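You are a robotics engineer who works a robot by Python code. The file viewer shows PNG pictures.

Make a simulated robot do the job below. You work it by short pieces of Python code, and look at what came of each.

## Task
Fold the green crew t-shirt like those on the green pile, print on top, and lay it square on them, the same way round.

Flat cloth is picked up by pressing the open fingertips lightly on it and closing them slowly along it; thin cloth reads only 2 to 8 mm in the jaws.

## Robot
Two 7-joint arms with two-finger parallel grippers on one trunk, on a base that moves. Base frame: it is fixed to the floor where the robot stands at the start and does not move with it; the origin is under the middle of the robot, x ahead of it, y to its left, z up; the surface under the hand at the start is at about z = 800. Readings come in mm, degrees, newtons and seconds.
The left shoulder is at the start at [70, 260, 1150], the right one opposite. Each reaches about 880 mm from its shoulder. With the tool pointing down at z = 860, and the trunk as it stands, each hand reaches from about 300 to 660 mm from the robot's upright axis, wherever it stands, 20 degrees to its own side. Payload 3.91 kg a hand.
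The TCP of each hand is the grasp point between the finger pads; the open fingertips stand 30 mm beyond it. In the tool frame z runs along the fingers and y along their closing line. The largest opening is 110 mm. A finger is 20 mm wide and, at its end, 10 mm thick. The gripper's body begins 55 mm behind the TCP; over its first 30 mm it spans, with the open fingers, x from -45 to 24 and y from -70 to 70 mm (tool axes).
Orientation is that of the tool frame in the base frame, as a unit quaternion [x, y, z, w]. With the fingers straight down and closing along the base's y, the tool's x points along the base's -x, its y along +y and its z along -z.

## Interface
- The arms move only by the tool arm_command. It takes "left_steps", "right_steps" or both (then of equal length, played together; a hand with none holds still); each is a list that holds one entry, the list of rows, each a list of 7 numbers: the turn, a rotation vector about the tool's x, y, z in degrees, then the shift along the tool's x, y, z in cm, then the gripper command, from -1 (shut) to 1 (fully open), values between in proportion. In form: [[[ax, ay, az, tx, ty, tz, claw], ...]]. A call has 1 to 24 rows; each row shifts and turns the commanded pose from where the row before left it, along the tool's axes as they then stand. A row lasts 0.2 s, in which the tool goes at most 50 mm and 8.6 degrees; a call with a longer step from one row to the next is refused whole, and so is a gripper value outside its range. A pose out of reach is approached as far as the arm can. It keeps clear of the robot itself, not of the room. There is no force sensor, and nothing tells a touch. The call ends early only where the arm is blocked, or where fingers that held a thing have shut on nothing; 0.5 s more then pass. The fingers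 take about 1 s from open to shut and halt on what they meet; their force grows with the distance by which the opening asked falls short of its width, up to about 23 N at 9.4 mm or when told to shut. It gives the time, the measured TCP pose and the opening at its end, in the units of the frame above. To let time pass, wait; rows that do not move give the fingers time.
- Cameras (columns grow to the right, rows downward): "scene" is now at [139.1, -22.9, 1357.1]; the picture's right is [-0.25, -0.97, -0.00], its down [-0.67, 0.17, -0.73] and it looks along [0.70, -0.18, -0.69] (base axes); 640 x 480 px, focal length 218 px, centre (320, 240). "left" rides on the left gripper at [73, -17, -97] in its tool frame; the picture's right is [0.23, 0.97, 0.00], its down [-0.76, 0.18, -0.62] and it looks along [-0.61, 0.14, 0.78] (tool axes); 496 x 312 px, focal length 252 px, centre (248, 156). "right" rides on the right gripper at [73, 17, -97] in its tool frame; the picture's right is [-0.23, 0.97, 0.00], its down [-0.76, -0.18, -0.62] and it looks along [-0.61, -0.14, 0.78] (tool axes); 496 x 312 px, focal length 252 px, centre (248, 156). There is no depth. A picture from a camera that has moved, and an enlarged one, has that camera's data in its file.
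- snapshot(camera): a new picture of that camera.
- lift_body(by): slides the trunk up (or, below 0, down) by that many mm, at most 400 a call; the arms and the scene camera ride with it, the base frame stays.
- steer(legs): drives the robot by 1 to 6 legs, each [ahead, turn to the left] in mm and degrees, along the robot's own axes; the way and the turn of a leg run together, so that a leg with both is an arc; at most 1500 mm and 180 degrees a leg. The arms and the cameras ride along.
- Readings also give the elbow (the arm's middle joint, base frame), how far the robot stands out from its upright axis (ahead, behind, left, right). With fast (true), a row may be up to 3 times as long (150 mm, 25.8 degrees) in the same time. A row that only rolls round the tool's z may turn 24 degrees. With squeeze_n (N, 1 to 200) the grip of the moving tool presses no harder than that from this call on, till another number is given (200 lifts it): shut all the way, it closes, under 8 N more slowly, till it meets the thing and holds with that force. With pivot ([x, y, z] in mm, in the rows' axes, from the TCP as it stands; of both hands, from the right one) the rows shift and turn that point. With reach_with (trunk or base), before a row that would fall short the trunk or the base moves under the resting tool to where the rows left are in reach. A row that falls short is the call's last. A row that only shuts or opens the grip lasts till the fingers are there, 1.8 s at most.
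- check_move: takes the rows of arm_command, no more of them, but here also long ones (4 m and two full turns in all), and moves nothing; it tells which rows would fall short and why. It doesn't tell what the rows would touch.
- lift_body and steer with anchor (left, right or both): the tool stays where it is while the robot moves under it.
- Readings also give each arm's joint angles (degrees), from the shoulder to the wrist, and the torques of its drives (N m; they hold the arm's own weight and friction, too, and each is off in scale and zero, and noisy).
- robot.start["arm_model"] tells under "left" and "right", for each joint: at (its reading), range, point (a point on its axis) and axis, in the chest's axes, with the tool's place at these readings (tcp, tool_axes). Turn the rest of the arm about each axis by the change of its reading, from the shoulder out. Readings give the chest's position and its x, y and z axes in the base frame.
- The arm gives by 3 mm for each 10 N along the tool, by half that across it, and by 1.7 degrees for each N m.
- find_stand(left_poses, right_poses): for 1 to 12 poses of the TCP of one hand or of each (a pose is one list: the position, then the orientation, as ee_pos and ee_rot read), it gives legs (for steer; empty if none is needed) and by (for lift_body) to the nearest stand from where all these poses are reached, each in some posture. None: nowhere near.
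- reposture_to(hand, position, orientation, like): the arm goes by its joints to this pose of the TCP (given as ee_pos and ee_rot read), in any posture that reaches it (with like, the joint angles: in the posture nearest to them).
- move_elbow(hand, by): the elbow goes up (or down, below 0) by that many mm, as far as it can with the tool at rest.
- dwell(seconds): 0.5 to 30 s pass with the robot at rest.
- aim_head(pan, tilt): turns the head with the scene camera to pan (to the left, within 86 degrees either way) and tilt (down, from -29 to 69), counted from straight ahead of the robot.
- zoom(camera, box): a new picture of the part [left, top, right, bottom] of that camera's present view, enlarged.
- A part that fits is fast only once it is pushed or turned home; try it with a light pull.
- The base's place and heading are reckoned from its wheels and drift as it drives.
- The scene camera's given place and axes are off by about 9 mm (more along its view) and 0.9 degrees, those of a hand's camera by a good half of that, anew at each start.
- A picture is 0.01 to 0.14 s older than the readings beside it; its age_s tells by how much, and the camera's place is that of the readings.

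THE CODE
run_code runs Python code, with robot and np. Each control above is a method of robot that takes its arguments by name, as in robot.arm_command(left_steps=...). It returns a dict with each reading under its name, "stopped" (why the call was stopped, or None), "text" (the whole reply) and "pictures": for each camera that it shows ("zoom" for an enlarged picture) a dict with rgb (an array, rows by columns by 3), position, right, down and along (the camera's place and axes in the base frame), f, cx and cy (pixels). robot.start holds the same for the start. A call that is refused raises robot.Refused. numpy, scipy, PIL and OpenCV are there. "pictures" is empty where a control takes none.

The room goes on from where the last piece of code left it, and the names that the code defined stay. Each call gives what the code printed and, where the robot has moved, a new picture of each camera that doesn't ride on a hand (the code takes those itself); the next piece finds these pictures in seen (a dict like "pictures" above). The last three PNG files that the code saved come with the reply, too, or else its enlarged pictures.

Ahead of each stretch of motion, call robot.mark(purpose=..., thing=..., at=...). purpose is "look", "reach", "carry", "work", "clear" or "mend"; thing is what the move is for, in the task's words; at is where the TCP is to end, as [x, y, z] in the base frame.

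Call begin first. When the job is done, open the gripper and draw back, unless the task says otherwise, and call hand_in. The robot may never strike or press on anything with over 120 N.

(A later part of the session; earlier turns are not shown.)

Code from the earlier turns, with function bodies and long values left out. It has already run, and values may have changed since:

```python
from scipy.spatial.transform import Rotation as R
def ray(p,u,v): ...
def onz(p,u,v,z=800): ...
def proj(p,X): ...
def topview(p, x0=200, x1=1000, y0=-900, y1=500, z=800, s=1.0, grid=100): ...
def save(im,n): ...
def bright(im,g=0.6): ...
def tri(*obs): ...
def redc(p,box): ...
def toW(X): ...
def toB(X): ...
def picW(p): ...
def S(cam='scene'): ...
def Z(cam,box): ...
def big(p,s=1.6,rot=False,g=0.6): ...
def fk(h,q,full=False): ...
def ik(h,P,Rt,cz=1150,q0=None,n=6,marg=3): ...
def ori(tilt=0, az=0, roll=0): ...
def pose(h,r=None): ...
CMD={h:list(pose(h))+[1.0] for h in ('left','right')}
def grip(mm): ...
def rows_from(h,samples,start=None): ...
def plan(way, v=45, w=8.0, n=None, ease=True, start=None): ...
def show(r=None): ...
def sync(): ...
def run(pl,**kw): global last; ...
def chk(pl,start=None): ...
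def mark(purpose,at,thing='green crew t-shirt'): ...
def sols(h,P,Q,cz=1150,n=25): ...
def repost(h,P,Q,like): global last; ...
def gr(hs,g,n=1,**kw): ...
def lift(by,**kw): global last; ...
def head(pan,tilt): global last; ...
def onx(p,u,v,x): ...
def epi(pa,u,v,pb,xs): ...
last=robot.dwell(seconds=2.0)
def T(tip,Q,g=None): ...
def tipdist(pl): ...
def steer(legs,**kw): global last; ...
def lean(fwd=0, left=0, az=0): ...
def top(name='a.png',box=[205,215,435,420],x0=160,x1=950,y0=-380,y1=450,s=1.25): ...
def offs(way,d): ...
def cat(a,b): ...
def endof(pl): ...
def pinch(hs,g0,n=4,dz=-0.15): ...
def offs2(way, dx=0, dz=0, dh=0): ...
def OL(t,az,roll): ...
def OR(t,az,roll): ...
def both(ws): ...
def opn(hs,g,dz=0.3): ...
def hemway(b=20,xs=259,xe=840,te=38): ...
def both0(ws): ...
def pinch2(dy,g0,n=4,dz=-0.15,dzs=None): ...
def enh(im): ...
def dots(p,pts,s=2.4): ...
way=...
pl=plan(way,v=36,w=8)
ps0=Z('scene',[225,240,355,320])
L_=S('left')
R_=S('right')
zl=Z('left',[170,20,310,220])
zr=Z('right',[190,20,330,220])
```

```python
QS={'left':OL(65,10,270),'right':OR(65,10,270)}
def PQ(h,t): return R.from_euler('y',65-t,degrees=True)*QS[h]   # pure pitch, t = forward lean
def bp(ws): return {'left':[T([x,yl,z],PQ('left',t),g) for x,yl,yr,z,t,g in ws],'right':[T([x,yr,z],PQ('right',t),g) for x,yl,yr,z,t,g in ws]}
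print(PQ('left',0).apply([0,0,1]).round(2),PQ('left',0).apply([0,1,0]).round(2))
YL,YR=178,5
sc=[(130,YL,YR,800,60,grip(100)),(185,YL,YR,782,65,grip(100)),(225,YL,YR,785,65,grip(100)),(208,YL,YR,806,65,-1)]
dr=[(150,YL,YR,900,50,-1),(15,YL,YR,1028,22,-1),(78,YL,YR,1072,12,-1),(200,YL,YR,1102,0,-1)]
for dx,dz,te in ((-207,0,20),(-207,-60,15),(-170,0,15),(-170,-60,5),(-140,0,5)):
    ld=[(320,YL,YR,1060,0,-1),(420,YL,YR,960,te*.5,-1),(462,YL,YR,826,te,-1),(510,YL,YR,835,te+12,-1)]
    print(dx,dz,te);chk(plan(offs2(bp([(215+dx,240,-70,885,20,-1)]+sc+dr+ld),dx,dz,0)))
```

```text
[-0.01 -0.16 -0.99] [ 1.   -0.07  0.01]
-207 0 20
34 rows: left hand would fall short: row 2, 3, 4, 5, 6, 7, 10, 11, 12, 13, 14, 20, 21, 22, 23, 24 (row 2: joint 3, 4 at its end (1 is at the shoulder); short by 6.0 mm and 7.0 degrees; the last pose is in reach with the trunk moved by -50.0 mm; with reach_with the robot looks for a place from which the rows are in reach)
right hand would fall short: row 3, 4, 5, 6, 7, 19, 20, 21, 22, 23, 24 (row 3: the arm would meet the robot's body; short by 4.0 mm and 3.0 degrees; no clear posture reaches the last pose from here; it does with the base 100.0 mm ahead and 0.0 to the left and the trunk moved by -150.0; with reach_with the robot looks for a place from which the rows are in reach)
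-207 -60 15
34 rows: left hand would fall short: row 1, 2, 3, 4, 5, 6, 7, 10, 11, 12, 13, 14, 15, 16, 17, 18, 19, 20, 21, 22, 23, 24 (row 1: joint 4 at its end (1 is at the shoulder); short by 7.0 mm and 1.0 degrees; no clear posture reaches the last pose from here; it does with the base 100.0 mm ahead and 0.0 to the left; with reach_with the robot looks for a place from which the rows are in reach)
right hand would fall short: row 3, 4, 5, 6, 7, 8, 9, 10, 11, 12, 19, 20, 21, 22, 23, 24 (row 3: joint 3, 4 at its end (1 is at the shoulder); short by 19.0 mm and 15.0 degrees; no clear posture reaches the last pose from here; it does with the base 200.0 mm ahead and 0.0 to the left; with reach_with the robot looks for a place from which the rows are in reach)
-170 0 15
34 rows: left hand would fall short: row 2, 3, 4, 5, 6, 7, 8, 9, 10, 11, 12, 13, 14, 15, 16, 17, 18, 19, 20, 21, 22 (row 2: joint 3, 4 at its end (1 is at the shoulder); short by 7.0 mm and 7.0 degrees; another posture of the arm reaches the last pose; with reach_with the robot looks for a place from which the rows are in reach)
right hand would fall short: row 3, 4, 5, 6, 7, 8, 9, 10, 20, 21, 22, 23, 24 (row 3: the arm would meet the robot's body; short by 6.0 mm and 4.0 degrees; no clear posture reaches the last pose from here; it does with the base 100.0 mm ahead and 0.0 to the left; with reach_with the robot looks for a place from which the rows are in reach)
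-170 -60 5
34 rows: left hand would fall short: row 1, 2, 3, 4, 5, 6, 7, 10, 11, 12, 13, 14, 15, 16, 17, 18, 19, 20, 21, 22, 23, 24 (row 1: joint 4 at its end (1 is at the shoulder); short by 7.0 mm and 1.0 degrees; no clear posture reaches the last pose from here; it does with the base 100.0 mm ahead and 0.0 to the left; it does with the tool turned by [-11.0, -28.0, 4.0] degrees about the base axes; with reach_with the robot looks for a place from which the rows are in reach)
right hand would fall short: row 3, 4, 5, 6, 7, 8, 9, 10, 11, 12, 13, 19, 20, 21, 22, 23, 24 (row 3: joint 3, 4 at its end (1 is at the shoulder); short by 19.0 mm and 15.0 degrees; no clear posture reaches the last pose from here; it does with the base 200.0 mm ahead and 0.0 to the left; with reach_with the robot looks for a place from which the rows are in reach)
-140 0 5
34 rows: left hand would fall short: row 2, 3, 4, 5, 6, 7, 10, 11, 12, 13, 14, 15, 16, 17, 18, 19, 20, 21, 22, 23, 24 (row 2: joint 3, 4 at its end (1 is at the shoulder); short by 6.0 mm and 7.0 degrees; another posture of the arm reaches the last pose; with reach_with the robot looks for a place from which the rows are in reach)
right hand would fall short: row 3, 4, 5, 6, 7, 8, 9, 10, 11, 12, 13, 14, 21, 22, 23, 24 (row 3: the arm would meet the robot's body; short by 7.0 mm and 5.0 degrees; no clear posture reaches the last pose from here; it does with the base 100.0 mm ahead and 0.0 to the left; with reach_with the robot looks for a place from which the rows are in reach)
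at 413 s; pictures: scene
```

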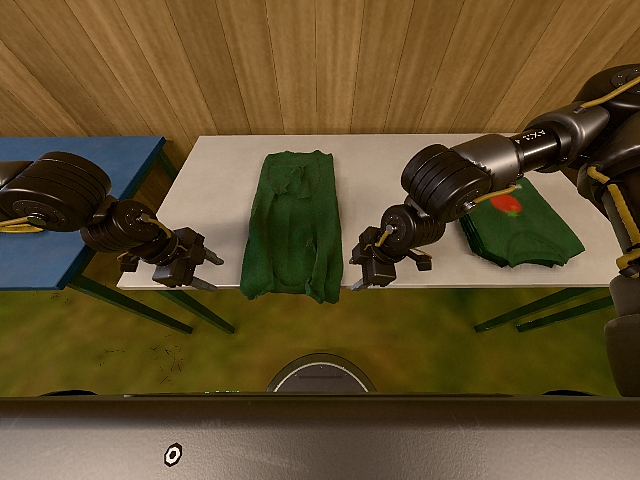

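```python
import time
t0=time.time()
qs={'left':np.array(last['left_joint angles']),'right':np.array(last['right_joint angles'])}
def okp(h,x,y,z,Q,cz,q0):
    P,_,_=T([x,y,z],Q);e,q=ik(h,P,Q,cz=cz,q0=q0,n=1,marg=4);return e<2,q
for cz in (1180,1300):
  for z,t in ((790,65),(790,50),(790,40),(1028,22),(1100,0),(826,0),(826,15),(826,30)):
    s=''
    for h,y in (('left',178),('right',5)):
        q=qs[h].copy();xs=[]
        ok,q1=okp(h,560,y,z,PQ(h,t),cz,q)
        for rng in (range(560,280,-30),range(590,920,30)):
            q=q1.copy()
            for x in rng:
                ok,qq=okp(h,x,y,z,PQ(h,t),cz,q)
                if ok: xs.append(x);q=qq
                elif xs: break
        s+=f' {h} {min(xs) if xs else None}..{max(xs) if xs else None} {q1.astype(int).tolist()}'
    print(cz,z,t,s)
print(time.time()-t0)
```

```text
1180 790 65  left 440..530 [83, 8, -143, 114, -80, -92, 128] right 440..830 [76, -4, -122, 98, -71, -83, 100]
1180 790 50  left 410..860 [81, 37, -126, 118, -5, -64, 29] right 500..830 [87, -4, -126, 102, -58, -60, 97]
1180 790 40  left 410..860 [81, 36, -113, 116, -38, -52, 52] right 440..800 [89, 0, -122, 101, -54, -47, 90]
1180 1028 22  left 470..800 [114, 34, -100, 114, -72, 0, 76] right 350..770 [116, 6, -102, 100, -69, 1, 89]
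1180 1100 0  left 350..650 [124, 23, -108, 86, -80, 35, 59] right 290..650 [126, -1, -113, 73, -67, 43, 75]
1180 826 0  left 350..710 [94, 26, -111, 90, -63, 8, 60] right 290..650 [96, 0, -116, 76, -57, 14, 75]
1180 826 15  left 410..770 [92, 31, -109, 104, -59, -13, 65] right 290..740 [95, 3, -114, 91, -57, -9, 81]
1180 826 30  left 440..830 [88, 35, -109, 115, -55, -36, 65] right 380..770 [94, 3, -116, 100, -58, -31, 88]
1300 790 65  left 290..800 [48, 30, -124, 90, 59, -48, -27] right 500..740 [61, 0, -143, 80, 36, -75, 14]
1300 790 50  left 290..800 [65, 31, -131, 99, 22, -56, 11] right 290..770 [77, -9, -143, 86, -30, -60, 83]
1300 790 40  left 290..800 [72, 30, -129, 100, -6, -50, 35] right 410..740 [79, -6, -138, 86, -32, -47, 80]
1300 1028 22  left 440..800 [100, 34, -105, 114, -65, -15, 72] right 350..770 [103, 5, -109, 100, -63, -12, 89]
1300 1100 0  left 380..710 [110, 27, -106, 93, -74, 21, 63] right 290..680 [111, 2, -110, 80, -66, 26, 77]
1300 826 0  left 290..680 [82, 22, -116, 78, -53, 4, 53] right 290..620 [83, -4, -122, 63, -50, 10, 68]
1300 826 15  left 290..740 [80, 28, -114, 93, -46, -19, 54] right 290..680 [83, 0, -122, 79, -45, -14, 74]
1300 826 30  left 290..800 [76, 32, -117, 102, -33, -40, 48] right 380..740 [82, -1, -127, 88, -42, -35, 78]
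15.645930051803589
at 413 s; pictures: none, as the robot has not moved
```

```python
sc=[(165,YL+8,YR-8,850,48,grip(108)),(186,YL,YR,792,55,grip(108)),(236,YL,YR,790,55,grip(108)),(208,YL,YR,806,55,-1)]
dr=[(195,YL,YR,900,42,-1),(150,YL,YR,1020,24,-1),(100,YL,YR,1118,10,-1),(140,YL,YR,1108,4,-1)]
st=[(215-190,250,-80,885,18,grip(56))]
def withstart(dx,ws):
    w=offs2(bp(ws),dx,0,0);return w
for dx in (-190,-220):
    print(dx);chk(plan(withstart(dx,sc+dr)))
ld=[(240,YL,YR,1104,0,-1),(330,YL,YR,1055,0,-1),(425,YL,YR,955,5,-1),(462,YL,YR,826,12,-1),(505,YL,YR,835,25,-1)]
for dx in (-90,-60):
    print('land',dx);chk(plan(withstart(dx,ld)))
```

```text
-190
19 rows: left hand would fall short: row 7 (row 7: the arm can't take that pose from this posture; short by 8.0 mm and 1.0 degrees; another posture of the arm reaches the last pose; with reach_with the robot looks for a place from which the rows are in reach)
-220
19 rows: every row is in reach
land -90
18 rows: every row is in reach
land -60
18 rows: every row is in reach
at 413 s; pictures: scene
```

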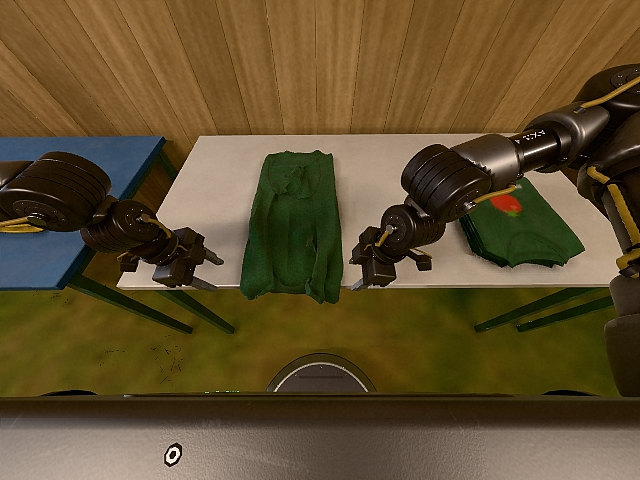

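```python
mark('reach',[186,YL,792])
steer([[-220,0]])
CMD['left'][2]=CMD['right'][2]=grip(56)
way=bp([(120,YL+25,YR-25,850,42,grip(108)),(186,YL,YR,792,55,grip(108))])
pl=plan(way,v=40,w=8)
if 'every row' in chk(pl): run(pl)
show()
L_=S('left');R_=S('right')
save(dots(L_,[(222,y,799) for y in (140,180,220,260,300)],2.2),'l.png');save(dots(R_,[(222,y,799) for y in (40,0,-40,-80,-120)],2.2),'r.png')
ps0=Z('scene',[240,180,380,285]); save(big(ps0,1.5,g=.5),'s.png')
```

```text
left [ -5.7 259.2 913.5] z [ 0.05 -0.3  -0.95] y [1.   0.01 0.05] gap 56.5 err [0. 0. 0.] 0.0 q [98, 58, -104, 142, -64, -4, 82]
right [ -4.5 -89.2 913.5] z [ 0.05  0.3  -0.95] y [-1.    0.01 -0.05] gap 56.7 err [0. 0. 0.] 0.0 q [97, 24, -103, 138, -63, -13, 111]
t 415.1 chest [-366.   -0. 1180.] stopped None
9 rows: every row is in reach
left [160.5 182.6 809.8] z [ 0.81 -0.16 -0.57] y [ 0.57 -0.08  0.82] gap 108.1 err [-1.3 -0.1  0.7] 0.3 q [56, 43, -105, 119, 25, -65, -18]
right [1.604e+02 5.000e-01 8.100e+02] z [ 0.81  0.16 -0.57] y [-0.57 -0.08 -0.82] gap 108.5 err [-1.4  0.2  0.9] 0.2 q [87, -9, -131, 103, -67, -65, 112]
t 418.5 chest [-368.   -0. 1181.] stopped None
at 419 s; pictures: scene, l.png, r.png, s.png
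```

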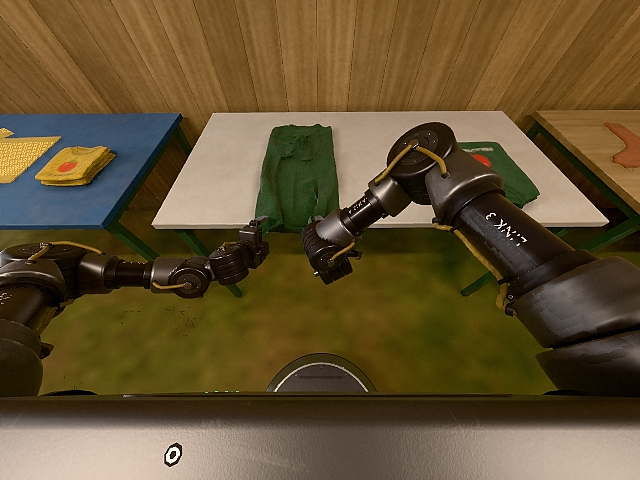

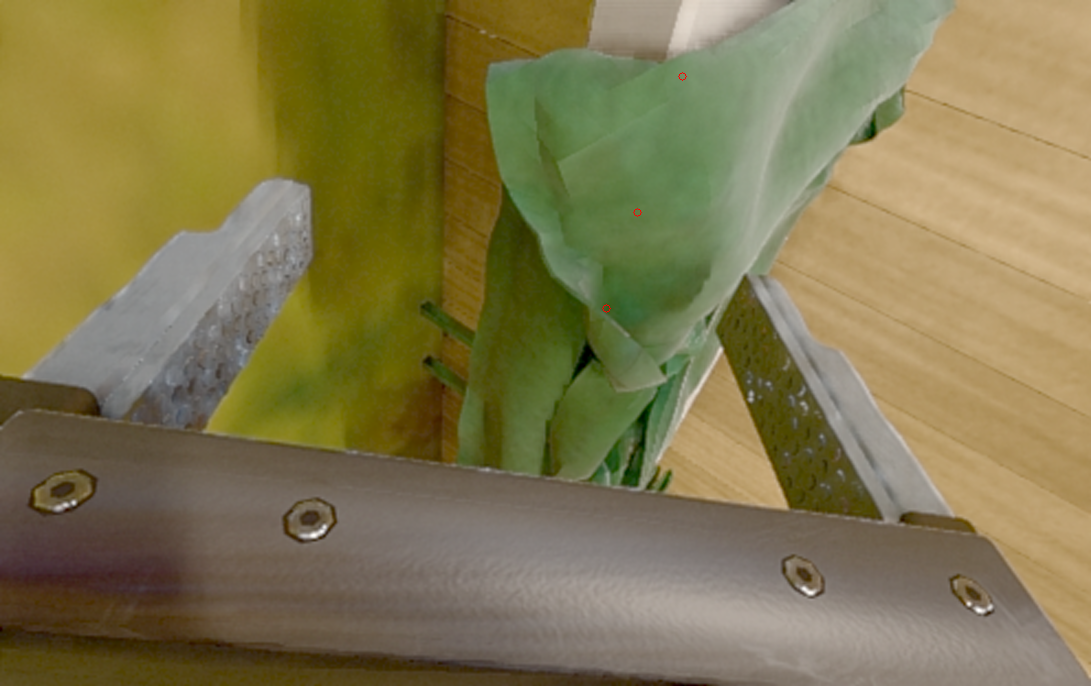

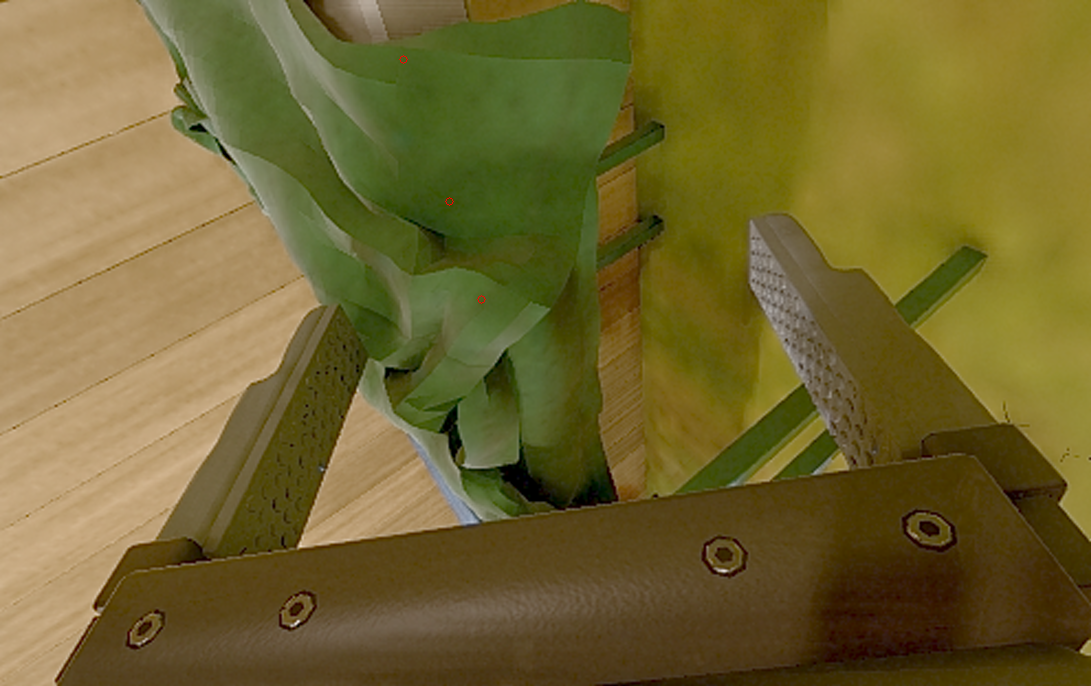

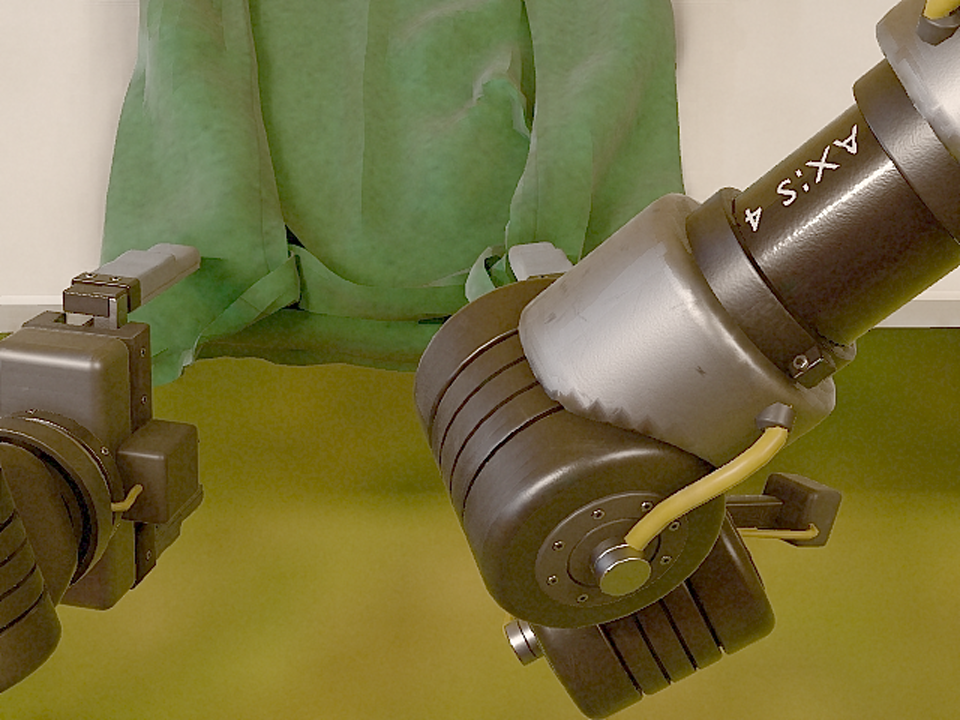

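```python
for x in (195,205,215):
    print(x,'L',[onx(L_,u/2.2,v/2.2,x).round() for u,v in ((490,65),(487,260),(470,380))],'R',[onx(R_,u/2.2,v/2.2,x).round() for u,v in ((630,62),(597,200),(600,380))])
# front hem seen from the head
print([onx(ps0,u/1.5,v/1.5,x).round() for x in (200,210) for u,v in ((205,358),(300,366),(400,370))])
```

```text
195 L [array([195., 215., 761.]), array([195., 157., 765.]), array([195.,  92., 763.])] R [array([195., -28., 751.]), array([195.,   5., 766.]), array([195.,  83., 773.])]
205 L [array([205., 210., 753.]), array([205., 146., 758.]), array([205.,  76., 755.])] R [array([205., -23., 742.]), array([205.,  13., 758.]), array([205.,  98., 766.])]
215 L [array([215., 205., 745.]), array([215., 136., 750.]), array([215.,  59., 747.])] R [array([215., -18., 733.]), array([215.,  22., 751.]), array([215., 114., 759.])]
[array([200., 168., 788.]), array([200., 123., 781.]), array([200.,  74., 778.]), array([210., 172., 774.]), array([210., 126., 768.]), array([210.,  76., 764.])]
at 419 s; pictures: none, as the robot has not moved
```

```python
mark('reach',[208,YL,806])
pl=plan(bp([(242,YL,YR,786,55,grip(108))]),v=24)
n=7
for h,y in (('left',YL),('right',YR)):
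    for i in range(1,n+1):
        s=i/n;g=108*(1-max(0,(i-0.7))/(n-0.7))
        pl[h].append(T([242-33*s,y,786+21*s],PQ(h,55),grip(g)))
    pl[h]+=[T([209,y,807+.2*k],PQ(h,55),-1.) for k in (1,2,3)]
if 'every row' in chk(pl): run(pl)
show()
L_=S('left');R_=S('right')
save(np.vstack([big(L_,2,g=.5),big(R_,2,g=.5)]),'l.png')
ps0=Z('scene',[240,160,380,265]); save(big(ps0,1.5,g=.5),'s.png')
```

```text
14 rows: every row is in reach
left [183.3 183.1 825.4] z [ 0.81 -0.16 -0.57] y [ 0.57 -0.08  0.82] gap 1.9 err [-1.5  0.3  0.7] 0.3 q [58, 44, -98, 118, 8, -64, -6]
right [183.    0.9 825.4] z [ 0.81  0.16 -0.57] y [-0.56 -0.08 -0.82] gap 2.9 err [-1.9  0.6  0.7] 0.2 q [84, -1, -120, 101, -62, -67, 92]
t 421.7 chest [-368.   -0. 1181.] stopped None
at 423 s; pictures: scene, l.png, s.png
```

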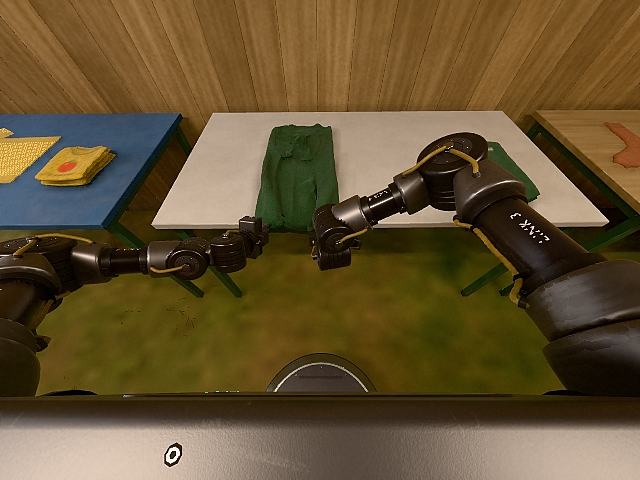

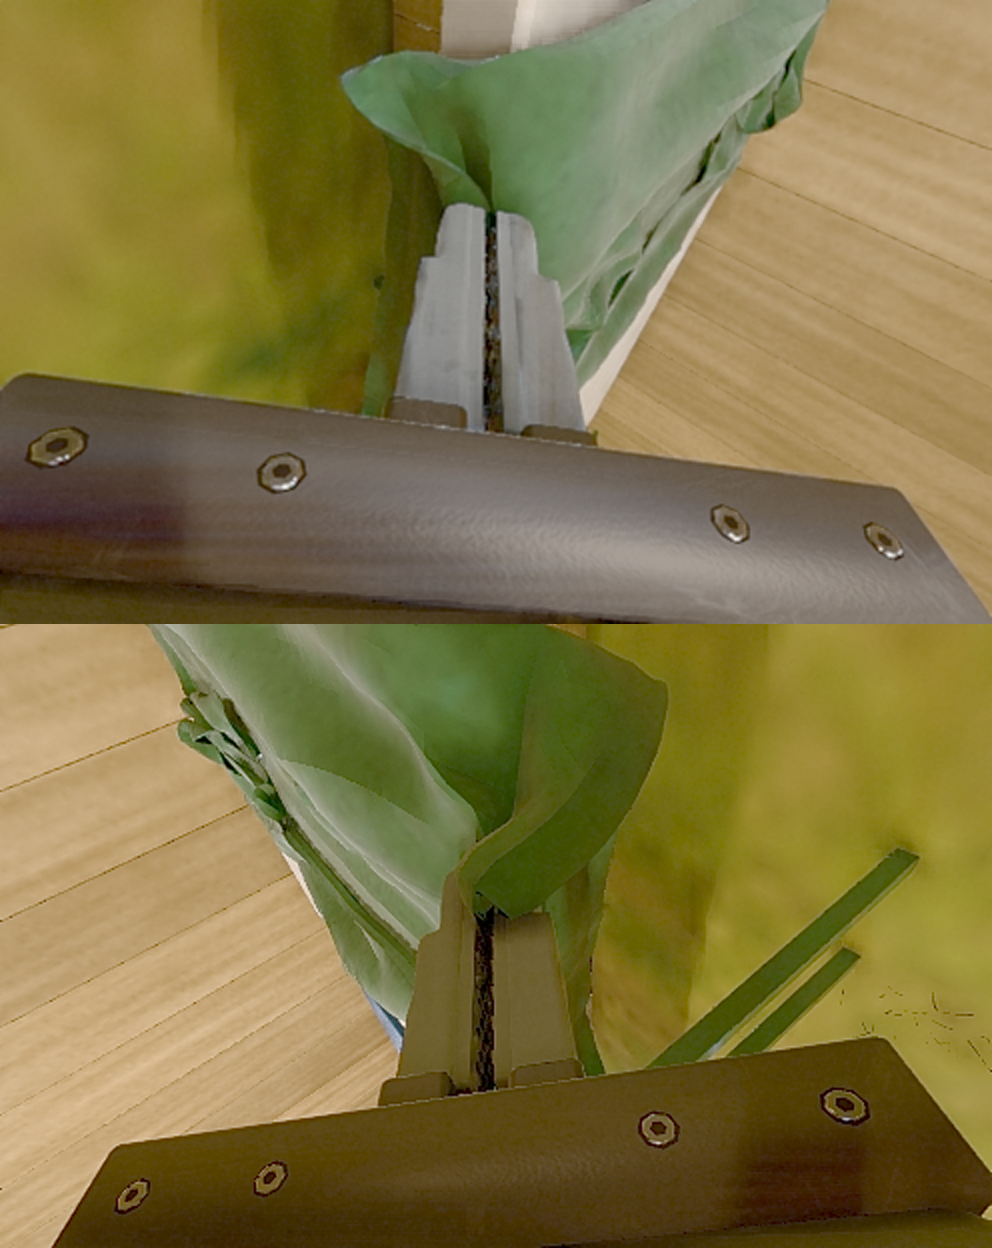

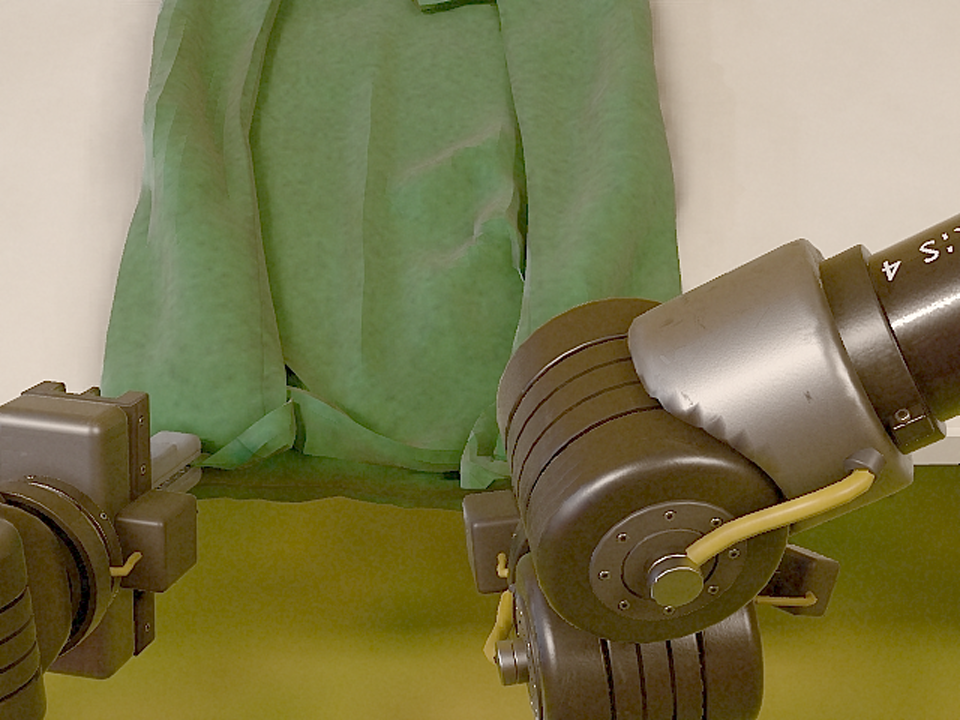

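```python
print('table face',[onx(L_,u/2,v/2,222).round() for u,v in ((512,48),(442,50))])
mark('mend',[209,YL,808])
w1=bp([(205,YL,YR,790,62,grip(108)),(225,YL,YR,778,65,grip(108)),(261,YL,YR,779,65,grip(108))])
pl0={h:[T([207,y,803],PQ(h,56),grip(50)),T([205,y,797],PQ(h,59),grip(108))] for h,y in (('left',YL),('right',YR))}
pl=cat(pl0,plan(w1,v=18,w=5,start=endof(pl0)))
if 'every row' in chk(pl): run(pl)
show()
L_=S('left');R_=S('right')
save(np.vstack([big(L_,2,g=.5),big(R_,2,g=.5)]),'l.png')
ps0=Z('scene',[240,160,380,265]); save(big(ps0,1.5,g=.5),'s.png')
```

```text
table face [array([222., 223., 794.]), array([222., 215., 771.])]
7 rows: every row is in reach
left [232.9 183.1 792.7] z [ 0.89 -0.16 -0.42] y [ 0.41 -0.07  0.91] gap 107.8 err [-1.4  0.3  1. ] 0.2 q [56, 37, -108, 102, 36, -53, -23]
right [232.4   1.1 793.3] z [ 0.89  0.16 -0.42] y [-0.42 -0.07 -0.91] gap 107.5 err [-1.9  0.8  1.6] 0.1 q [86, -8, -140, 90, -36, -69, 85]
t 424.5 chest [-368.   -0. 1180.] stopped None
at 425 s; pictures: scene, l.png, s.png
```

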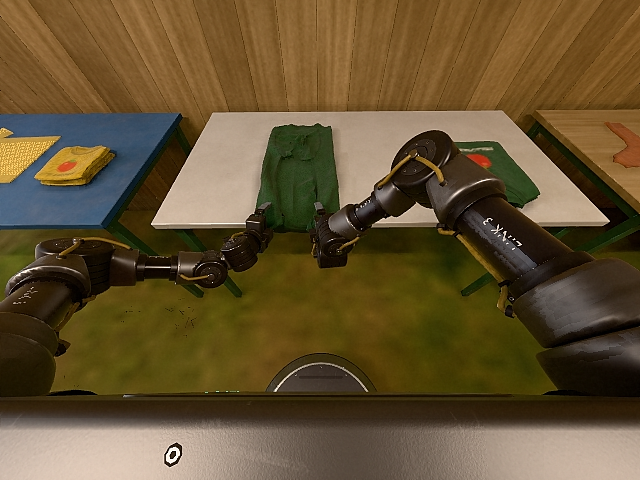

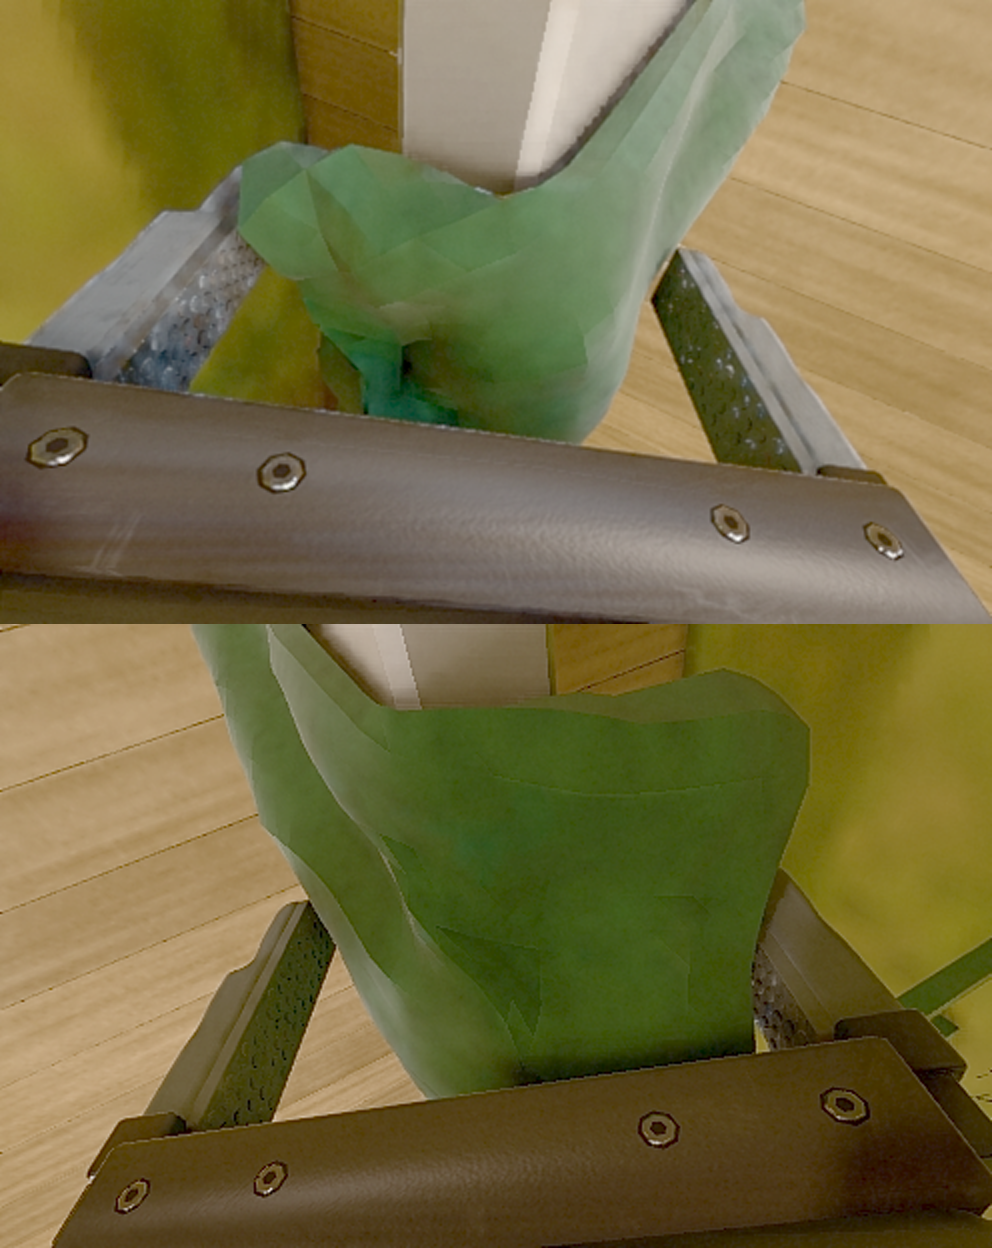

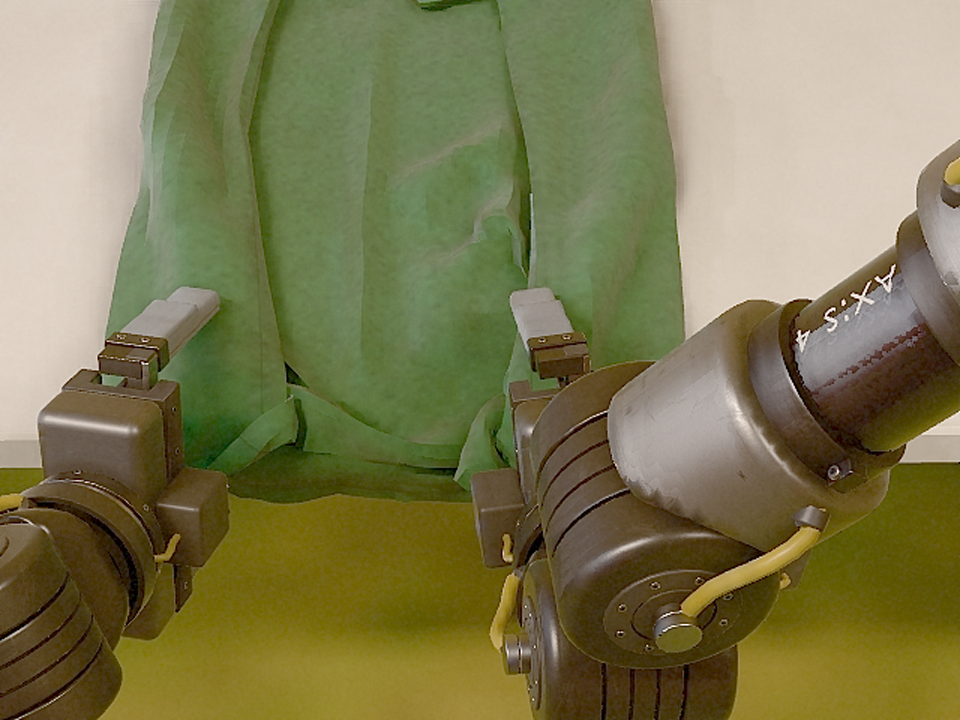

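```python
mark('mend',[209,YL,808])
seq=[(260,788,108),(257,797,108),(246,802,108),(233,806,102),(226,807,84),(220,807.5,62),(214,808,40),(210,808,20),(209,808,0),(209,808.2,0),(209,808.4,0),(209,808.6,0)]
pl={h:[T([x,y,z],PQ(h,65),grip(g)) for x,z,g in seq] for h,y in (('left',YL),('right',YR))}
if 'every row' in chk(pl): run(pl)
show()
L_=S('left');R_=S('right')
save(np.vstack([big(L_,2,g=.5),big(R_,2,g=.5)]),'l.png')
ps0=Z('scene',[240,160,380,265]); save(big(ps0,1.5,g=.5),'s.png')
```

```text
12 rows: every row is in reach
left [180.7 182.9 822.1] z [ 0.89 -0.16 -0.42] y [ 0.42 -0.07  0.91] gap 3.6 err [-1.5  0.1  0.8] 0.3 q [55, 39, -112, 115, 55, -59, -41]
right [1.798e+02 4.000e-01 8.225e+02] z [ 0.89  0.16 -0.42] y [-0.42 -0.07 -0.91] gap 6.0 err [-2.5  0.2  1.2] 0.3 q [77, 2, -118, 102, -52, -83, 78]
t 427.6 chest [-368.   -0. 1180.] stopped None
at 428 s; pictures: scene, l.png, s.png
```

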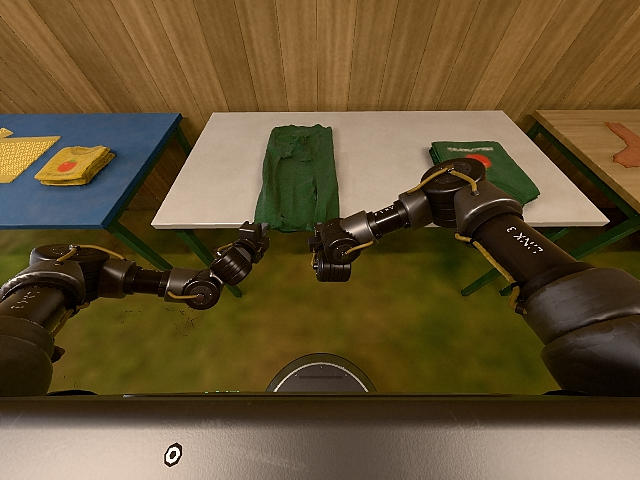

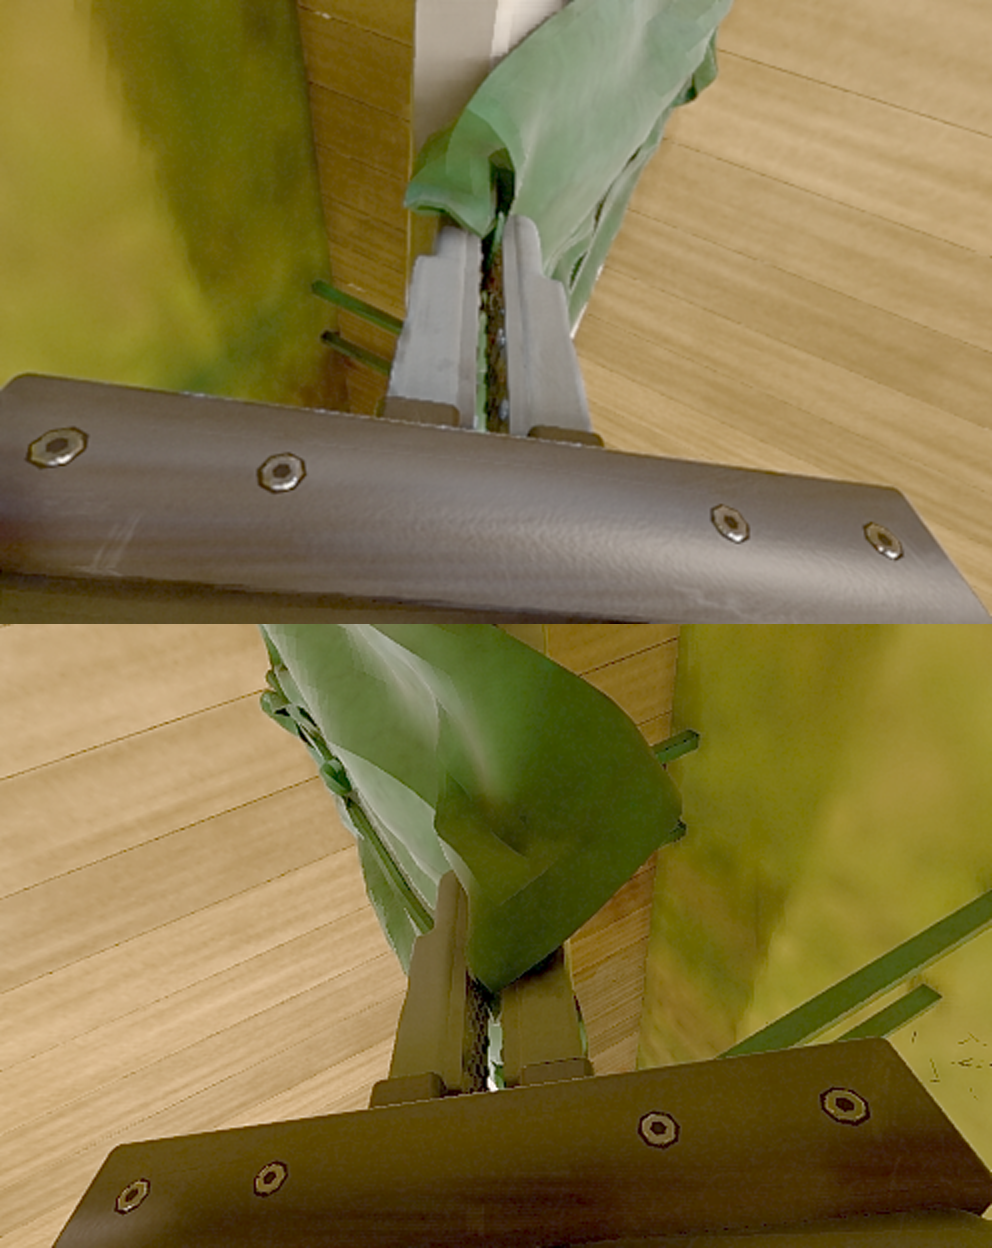

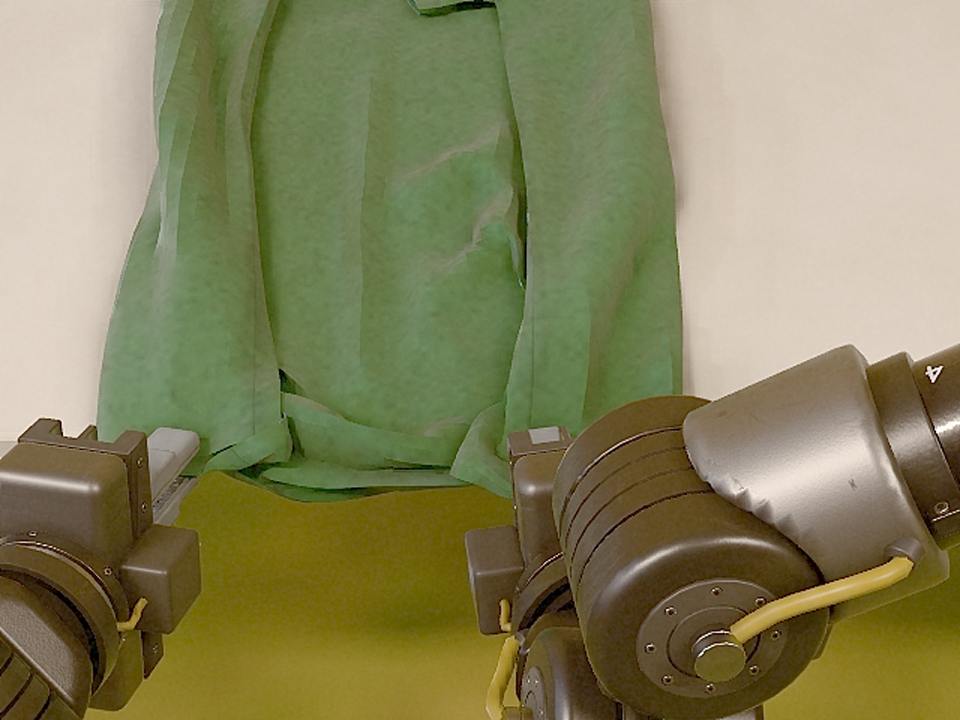

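```python
mark('work',[150,YL,1020])
dr=[(198,YL,YR-2,900,45,-1),(150,YL,YR-3,1020,26,-1)]
pl=plan(bp(dr),v=26,w=6)
if 'every row' in chk(pl): run(pl)
show()
L_=S('left');R_=S('right')
save(np.vstack([big(L_,2,g=.5),big(R_,2,g=.5)]),'l.png')
ps0=Z('scene',[215,100,385,228]); save(big(ps0,1.7,g=.5),'s.png')
```

```text
10 rows: every row is in reach
left [ 134.8  183.1 1047.3] z [ 0.43 -0.16 -0.89] y [ 0.89 -0.07  0.44] gap 3.6 err [-2.3  0.3  0.6] 0.2 q [116, 35, -102, 129, -72, -7, 87]
right [ 134.9   -2.4 1047.7] z [ 0.43  0.16 -0.89] y [-0.89 -0.07 -0.45] gap 4.6 err [-2.3  0.3  1. ] 0.3 q [117, 6, -101, 114, -71, -6, 102]
t 431.8 chest [-368.   -0. 1181.] stopped None
at 432 s; pictures: scene, l.png, s.png
```

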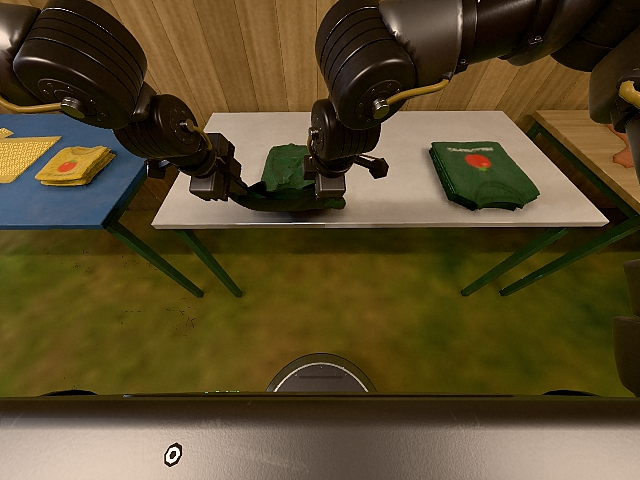

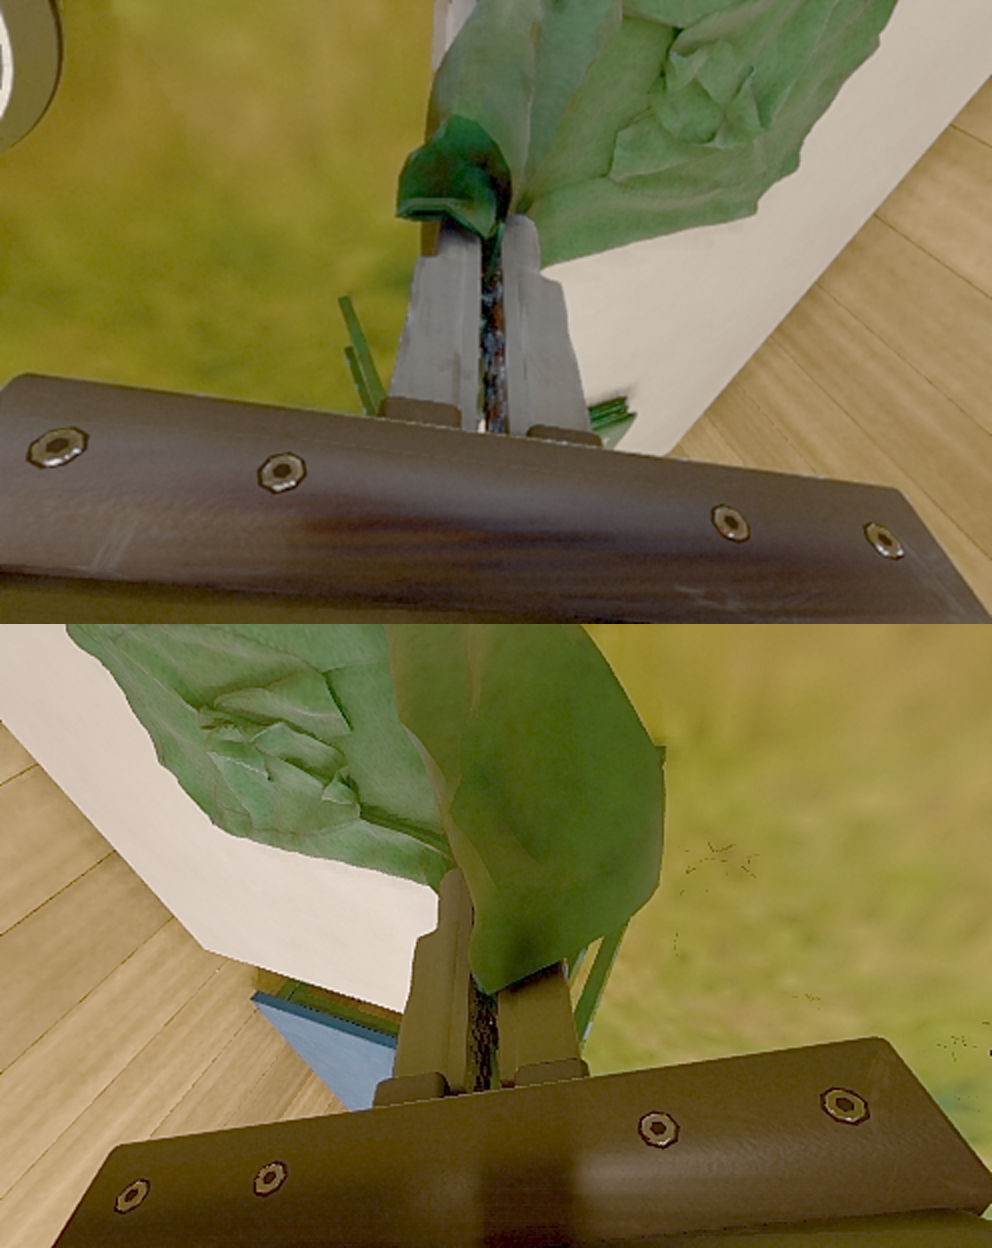

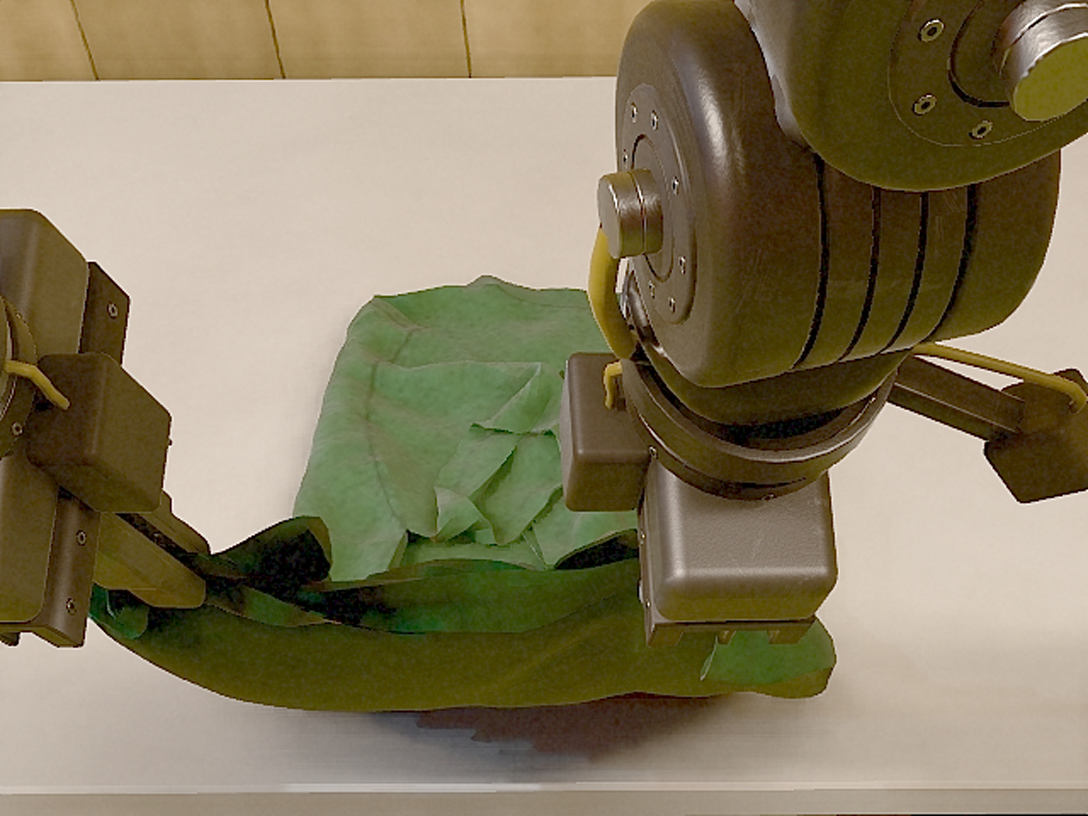

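```python
show()
print('scene',[onz(ps0,u/1.7,v/1.7,805).round() for u,v in ((375,296),(487,276),(300,510))],'edge',onz(ps0,500/1.7,786/1.7,799).round(),onz(ps0,500/1.7,78/1.7,799).round())
print('Lcam',[onz(L_,u/2,v/2,805).round() for u,v in ((757,210),(798,168),(880,42),(545,268))])
print('Rcam',[onz(R_,u/2,(v-624)/2,805).round() for u,v in ((215,825),(158,760),(70,640),(435,885))])
save(bright(topview(ps0,200,800,-200,400,z=805,s=1.4),.5),'t.png')
```

```text
left [ 134.8  183.1 1047.3] z [ 0.43 -0.16 -0.89] y [ 0.89 -0.07  0.44] gap 3.6 err [-2.3  0.3  0.6] 0.2 q [116, 35, -102, 129, -72, -7, 87]
right [ 134.9   -2.4 1047.7] z [ 0.43  0.16 -0.89] y [-0.89 -0.07 -0.45] gap 4.6 err [-2.3  0.3  1. ] 0.3 q [117, 6, -101, 114, -71, -6, 102]
t 431.8 chest [-368.   -0. 1181.] stopped None
scene [array([671., 212., 805.]), array([696., 134., 805.]), array([442., 229., 805.])] edge [229.  92. 799.] [1003.  148.  799.]
Lcam [array([644., -51., 805.]), array([669.,   6., 805.]), array([664., 146., 805.]), array([347., -78., 805.])]
Rcam [array([676., 229., 805.]), array([701., 142., 805.]), array([708.,  16., 805.]), array([360., 255., 805.])]
at 432 s; pictures: t.png
```

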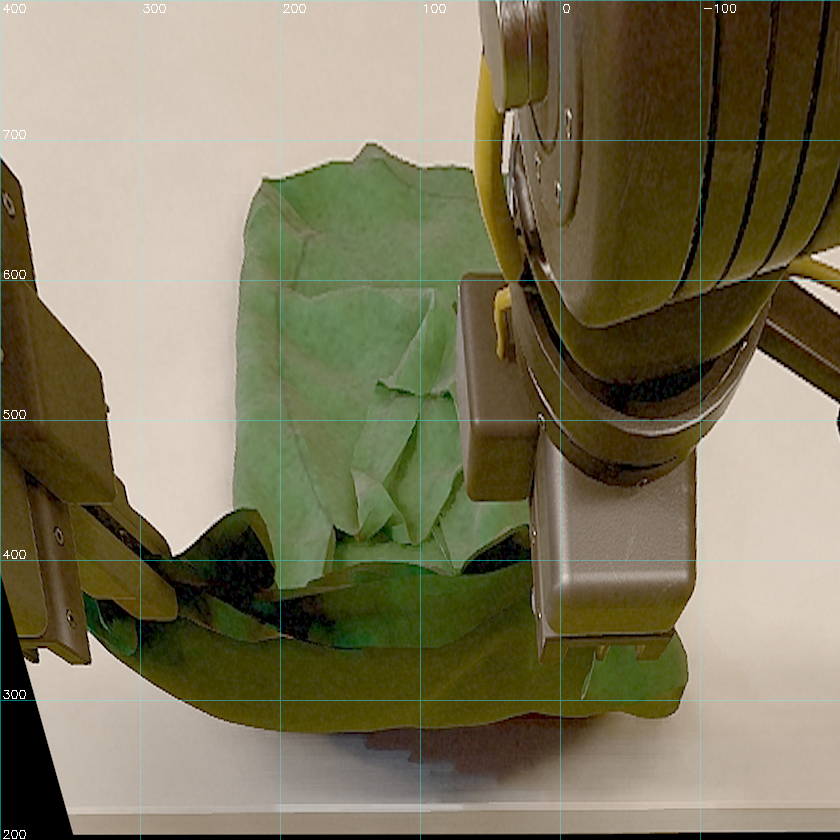

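```python
mark('work',[92,YL,1120])
pl=plan(bp([(92,YL,YR-4,1120,12,-1)]),v=22,w=6)
if 'every row' in chk(pl): run(pl)
show()
L_=S('left');R_=S('right')
save(dots(L_,[(512,-55,805),(540,8,805),(540,138,805),(225,100,799)],2),'l.png');save(dots(R_,[(512,215,805),(540,8,805),(540,138,805),(225,100,799)],2),'r.png')
ps0=Z('scene',[190,100,400,258]); save(big(ps0,1.7,g=.5),'s.png')
```

```text
7 rows: every row is in reach
left [  84.4  182.8 1150. ] z [ 0.2  -0.16 -0.97] y [ 0.97 -0.07  0.21] gap 3.6 err [-1.6  0.1  1. ] 0.2 q [135, 35, -103, 123, -70, 26, 87]
right [  84.1   -3.5 1149.8] z [ 0.2   0.16 -0.97] y [-0.97 -0.07 -0.21] gap 4.6 err [-2.   0.2  0.8] 0.2 q [129, 9, -95, 109, -71, 23, 101]
t 433.8 chest [-367.   -0. 1180.] stopped None
at 435 s; pictures: scene, l.png, r.png, s.png
```

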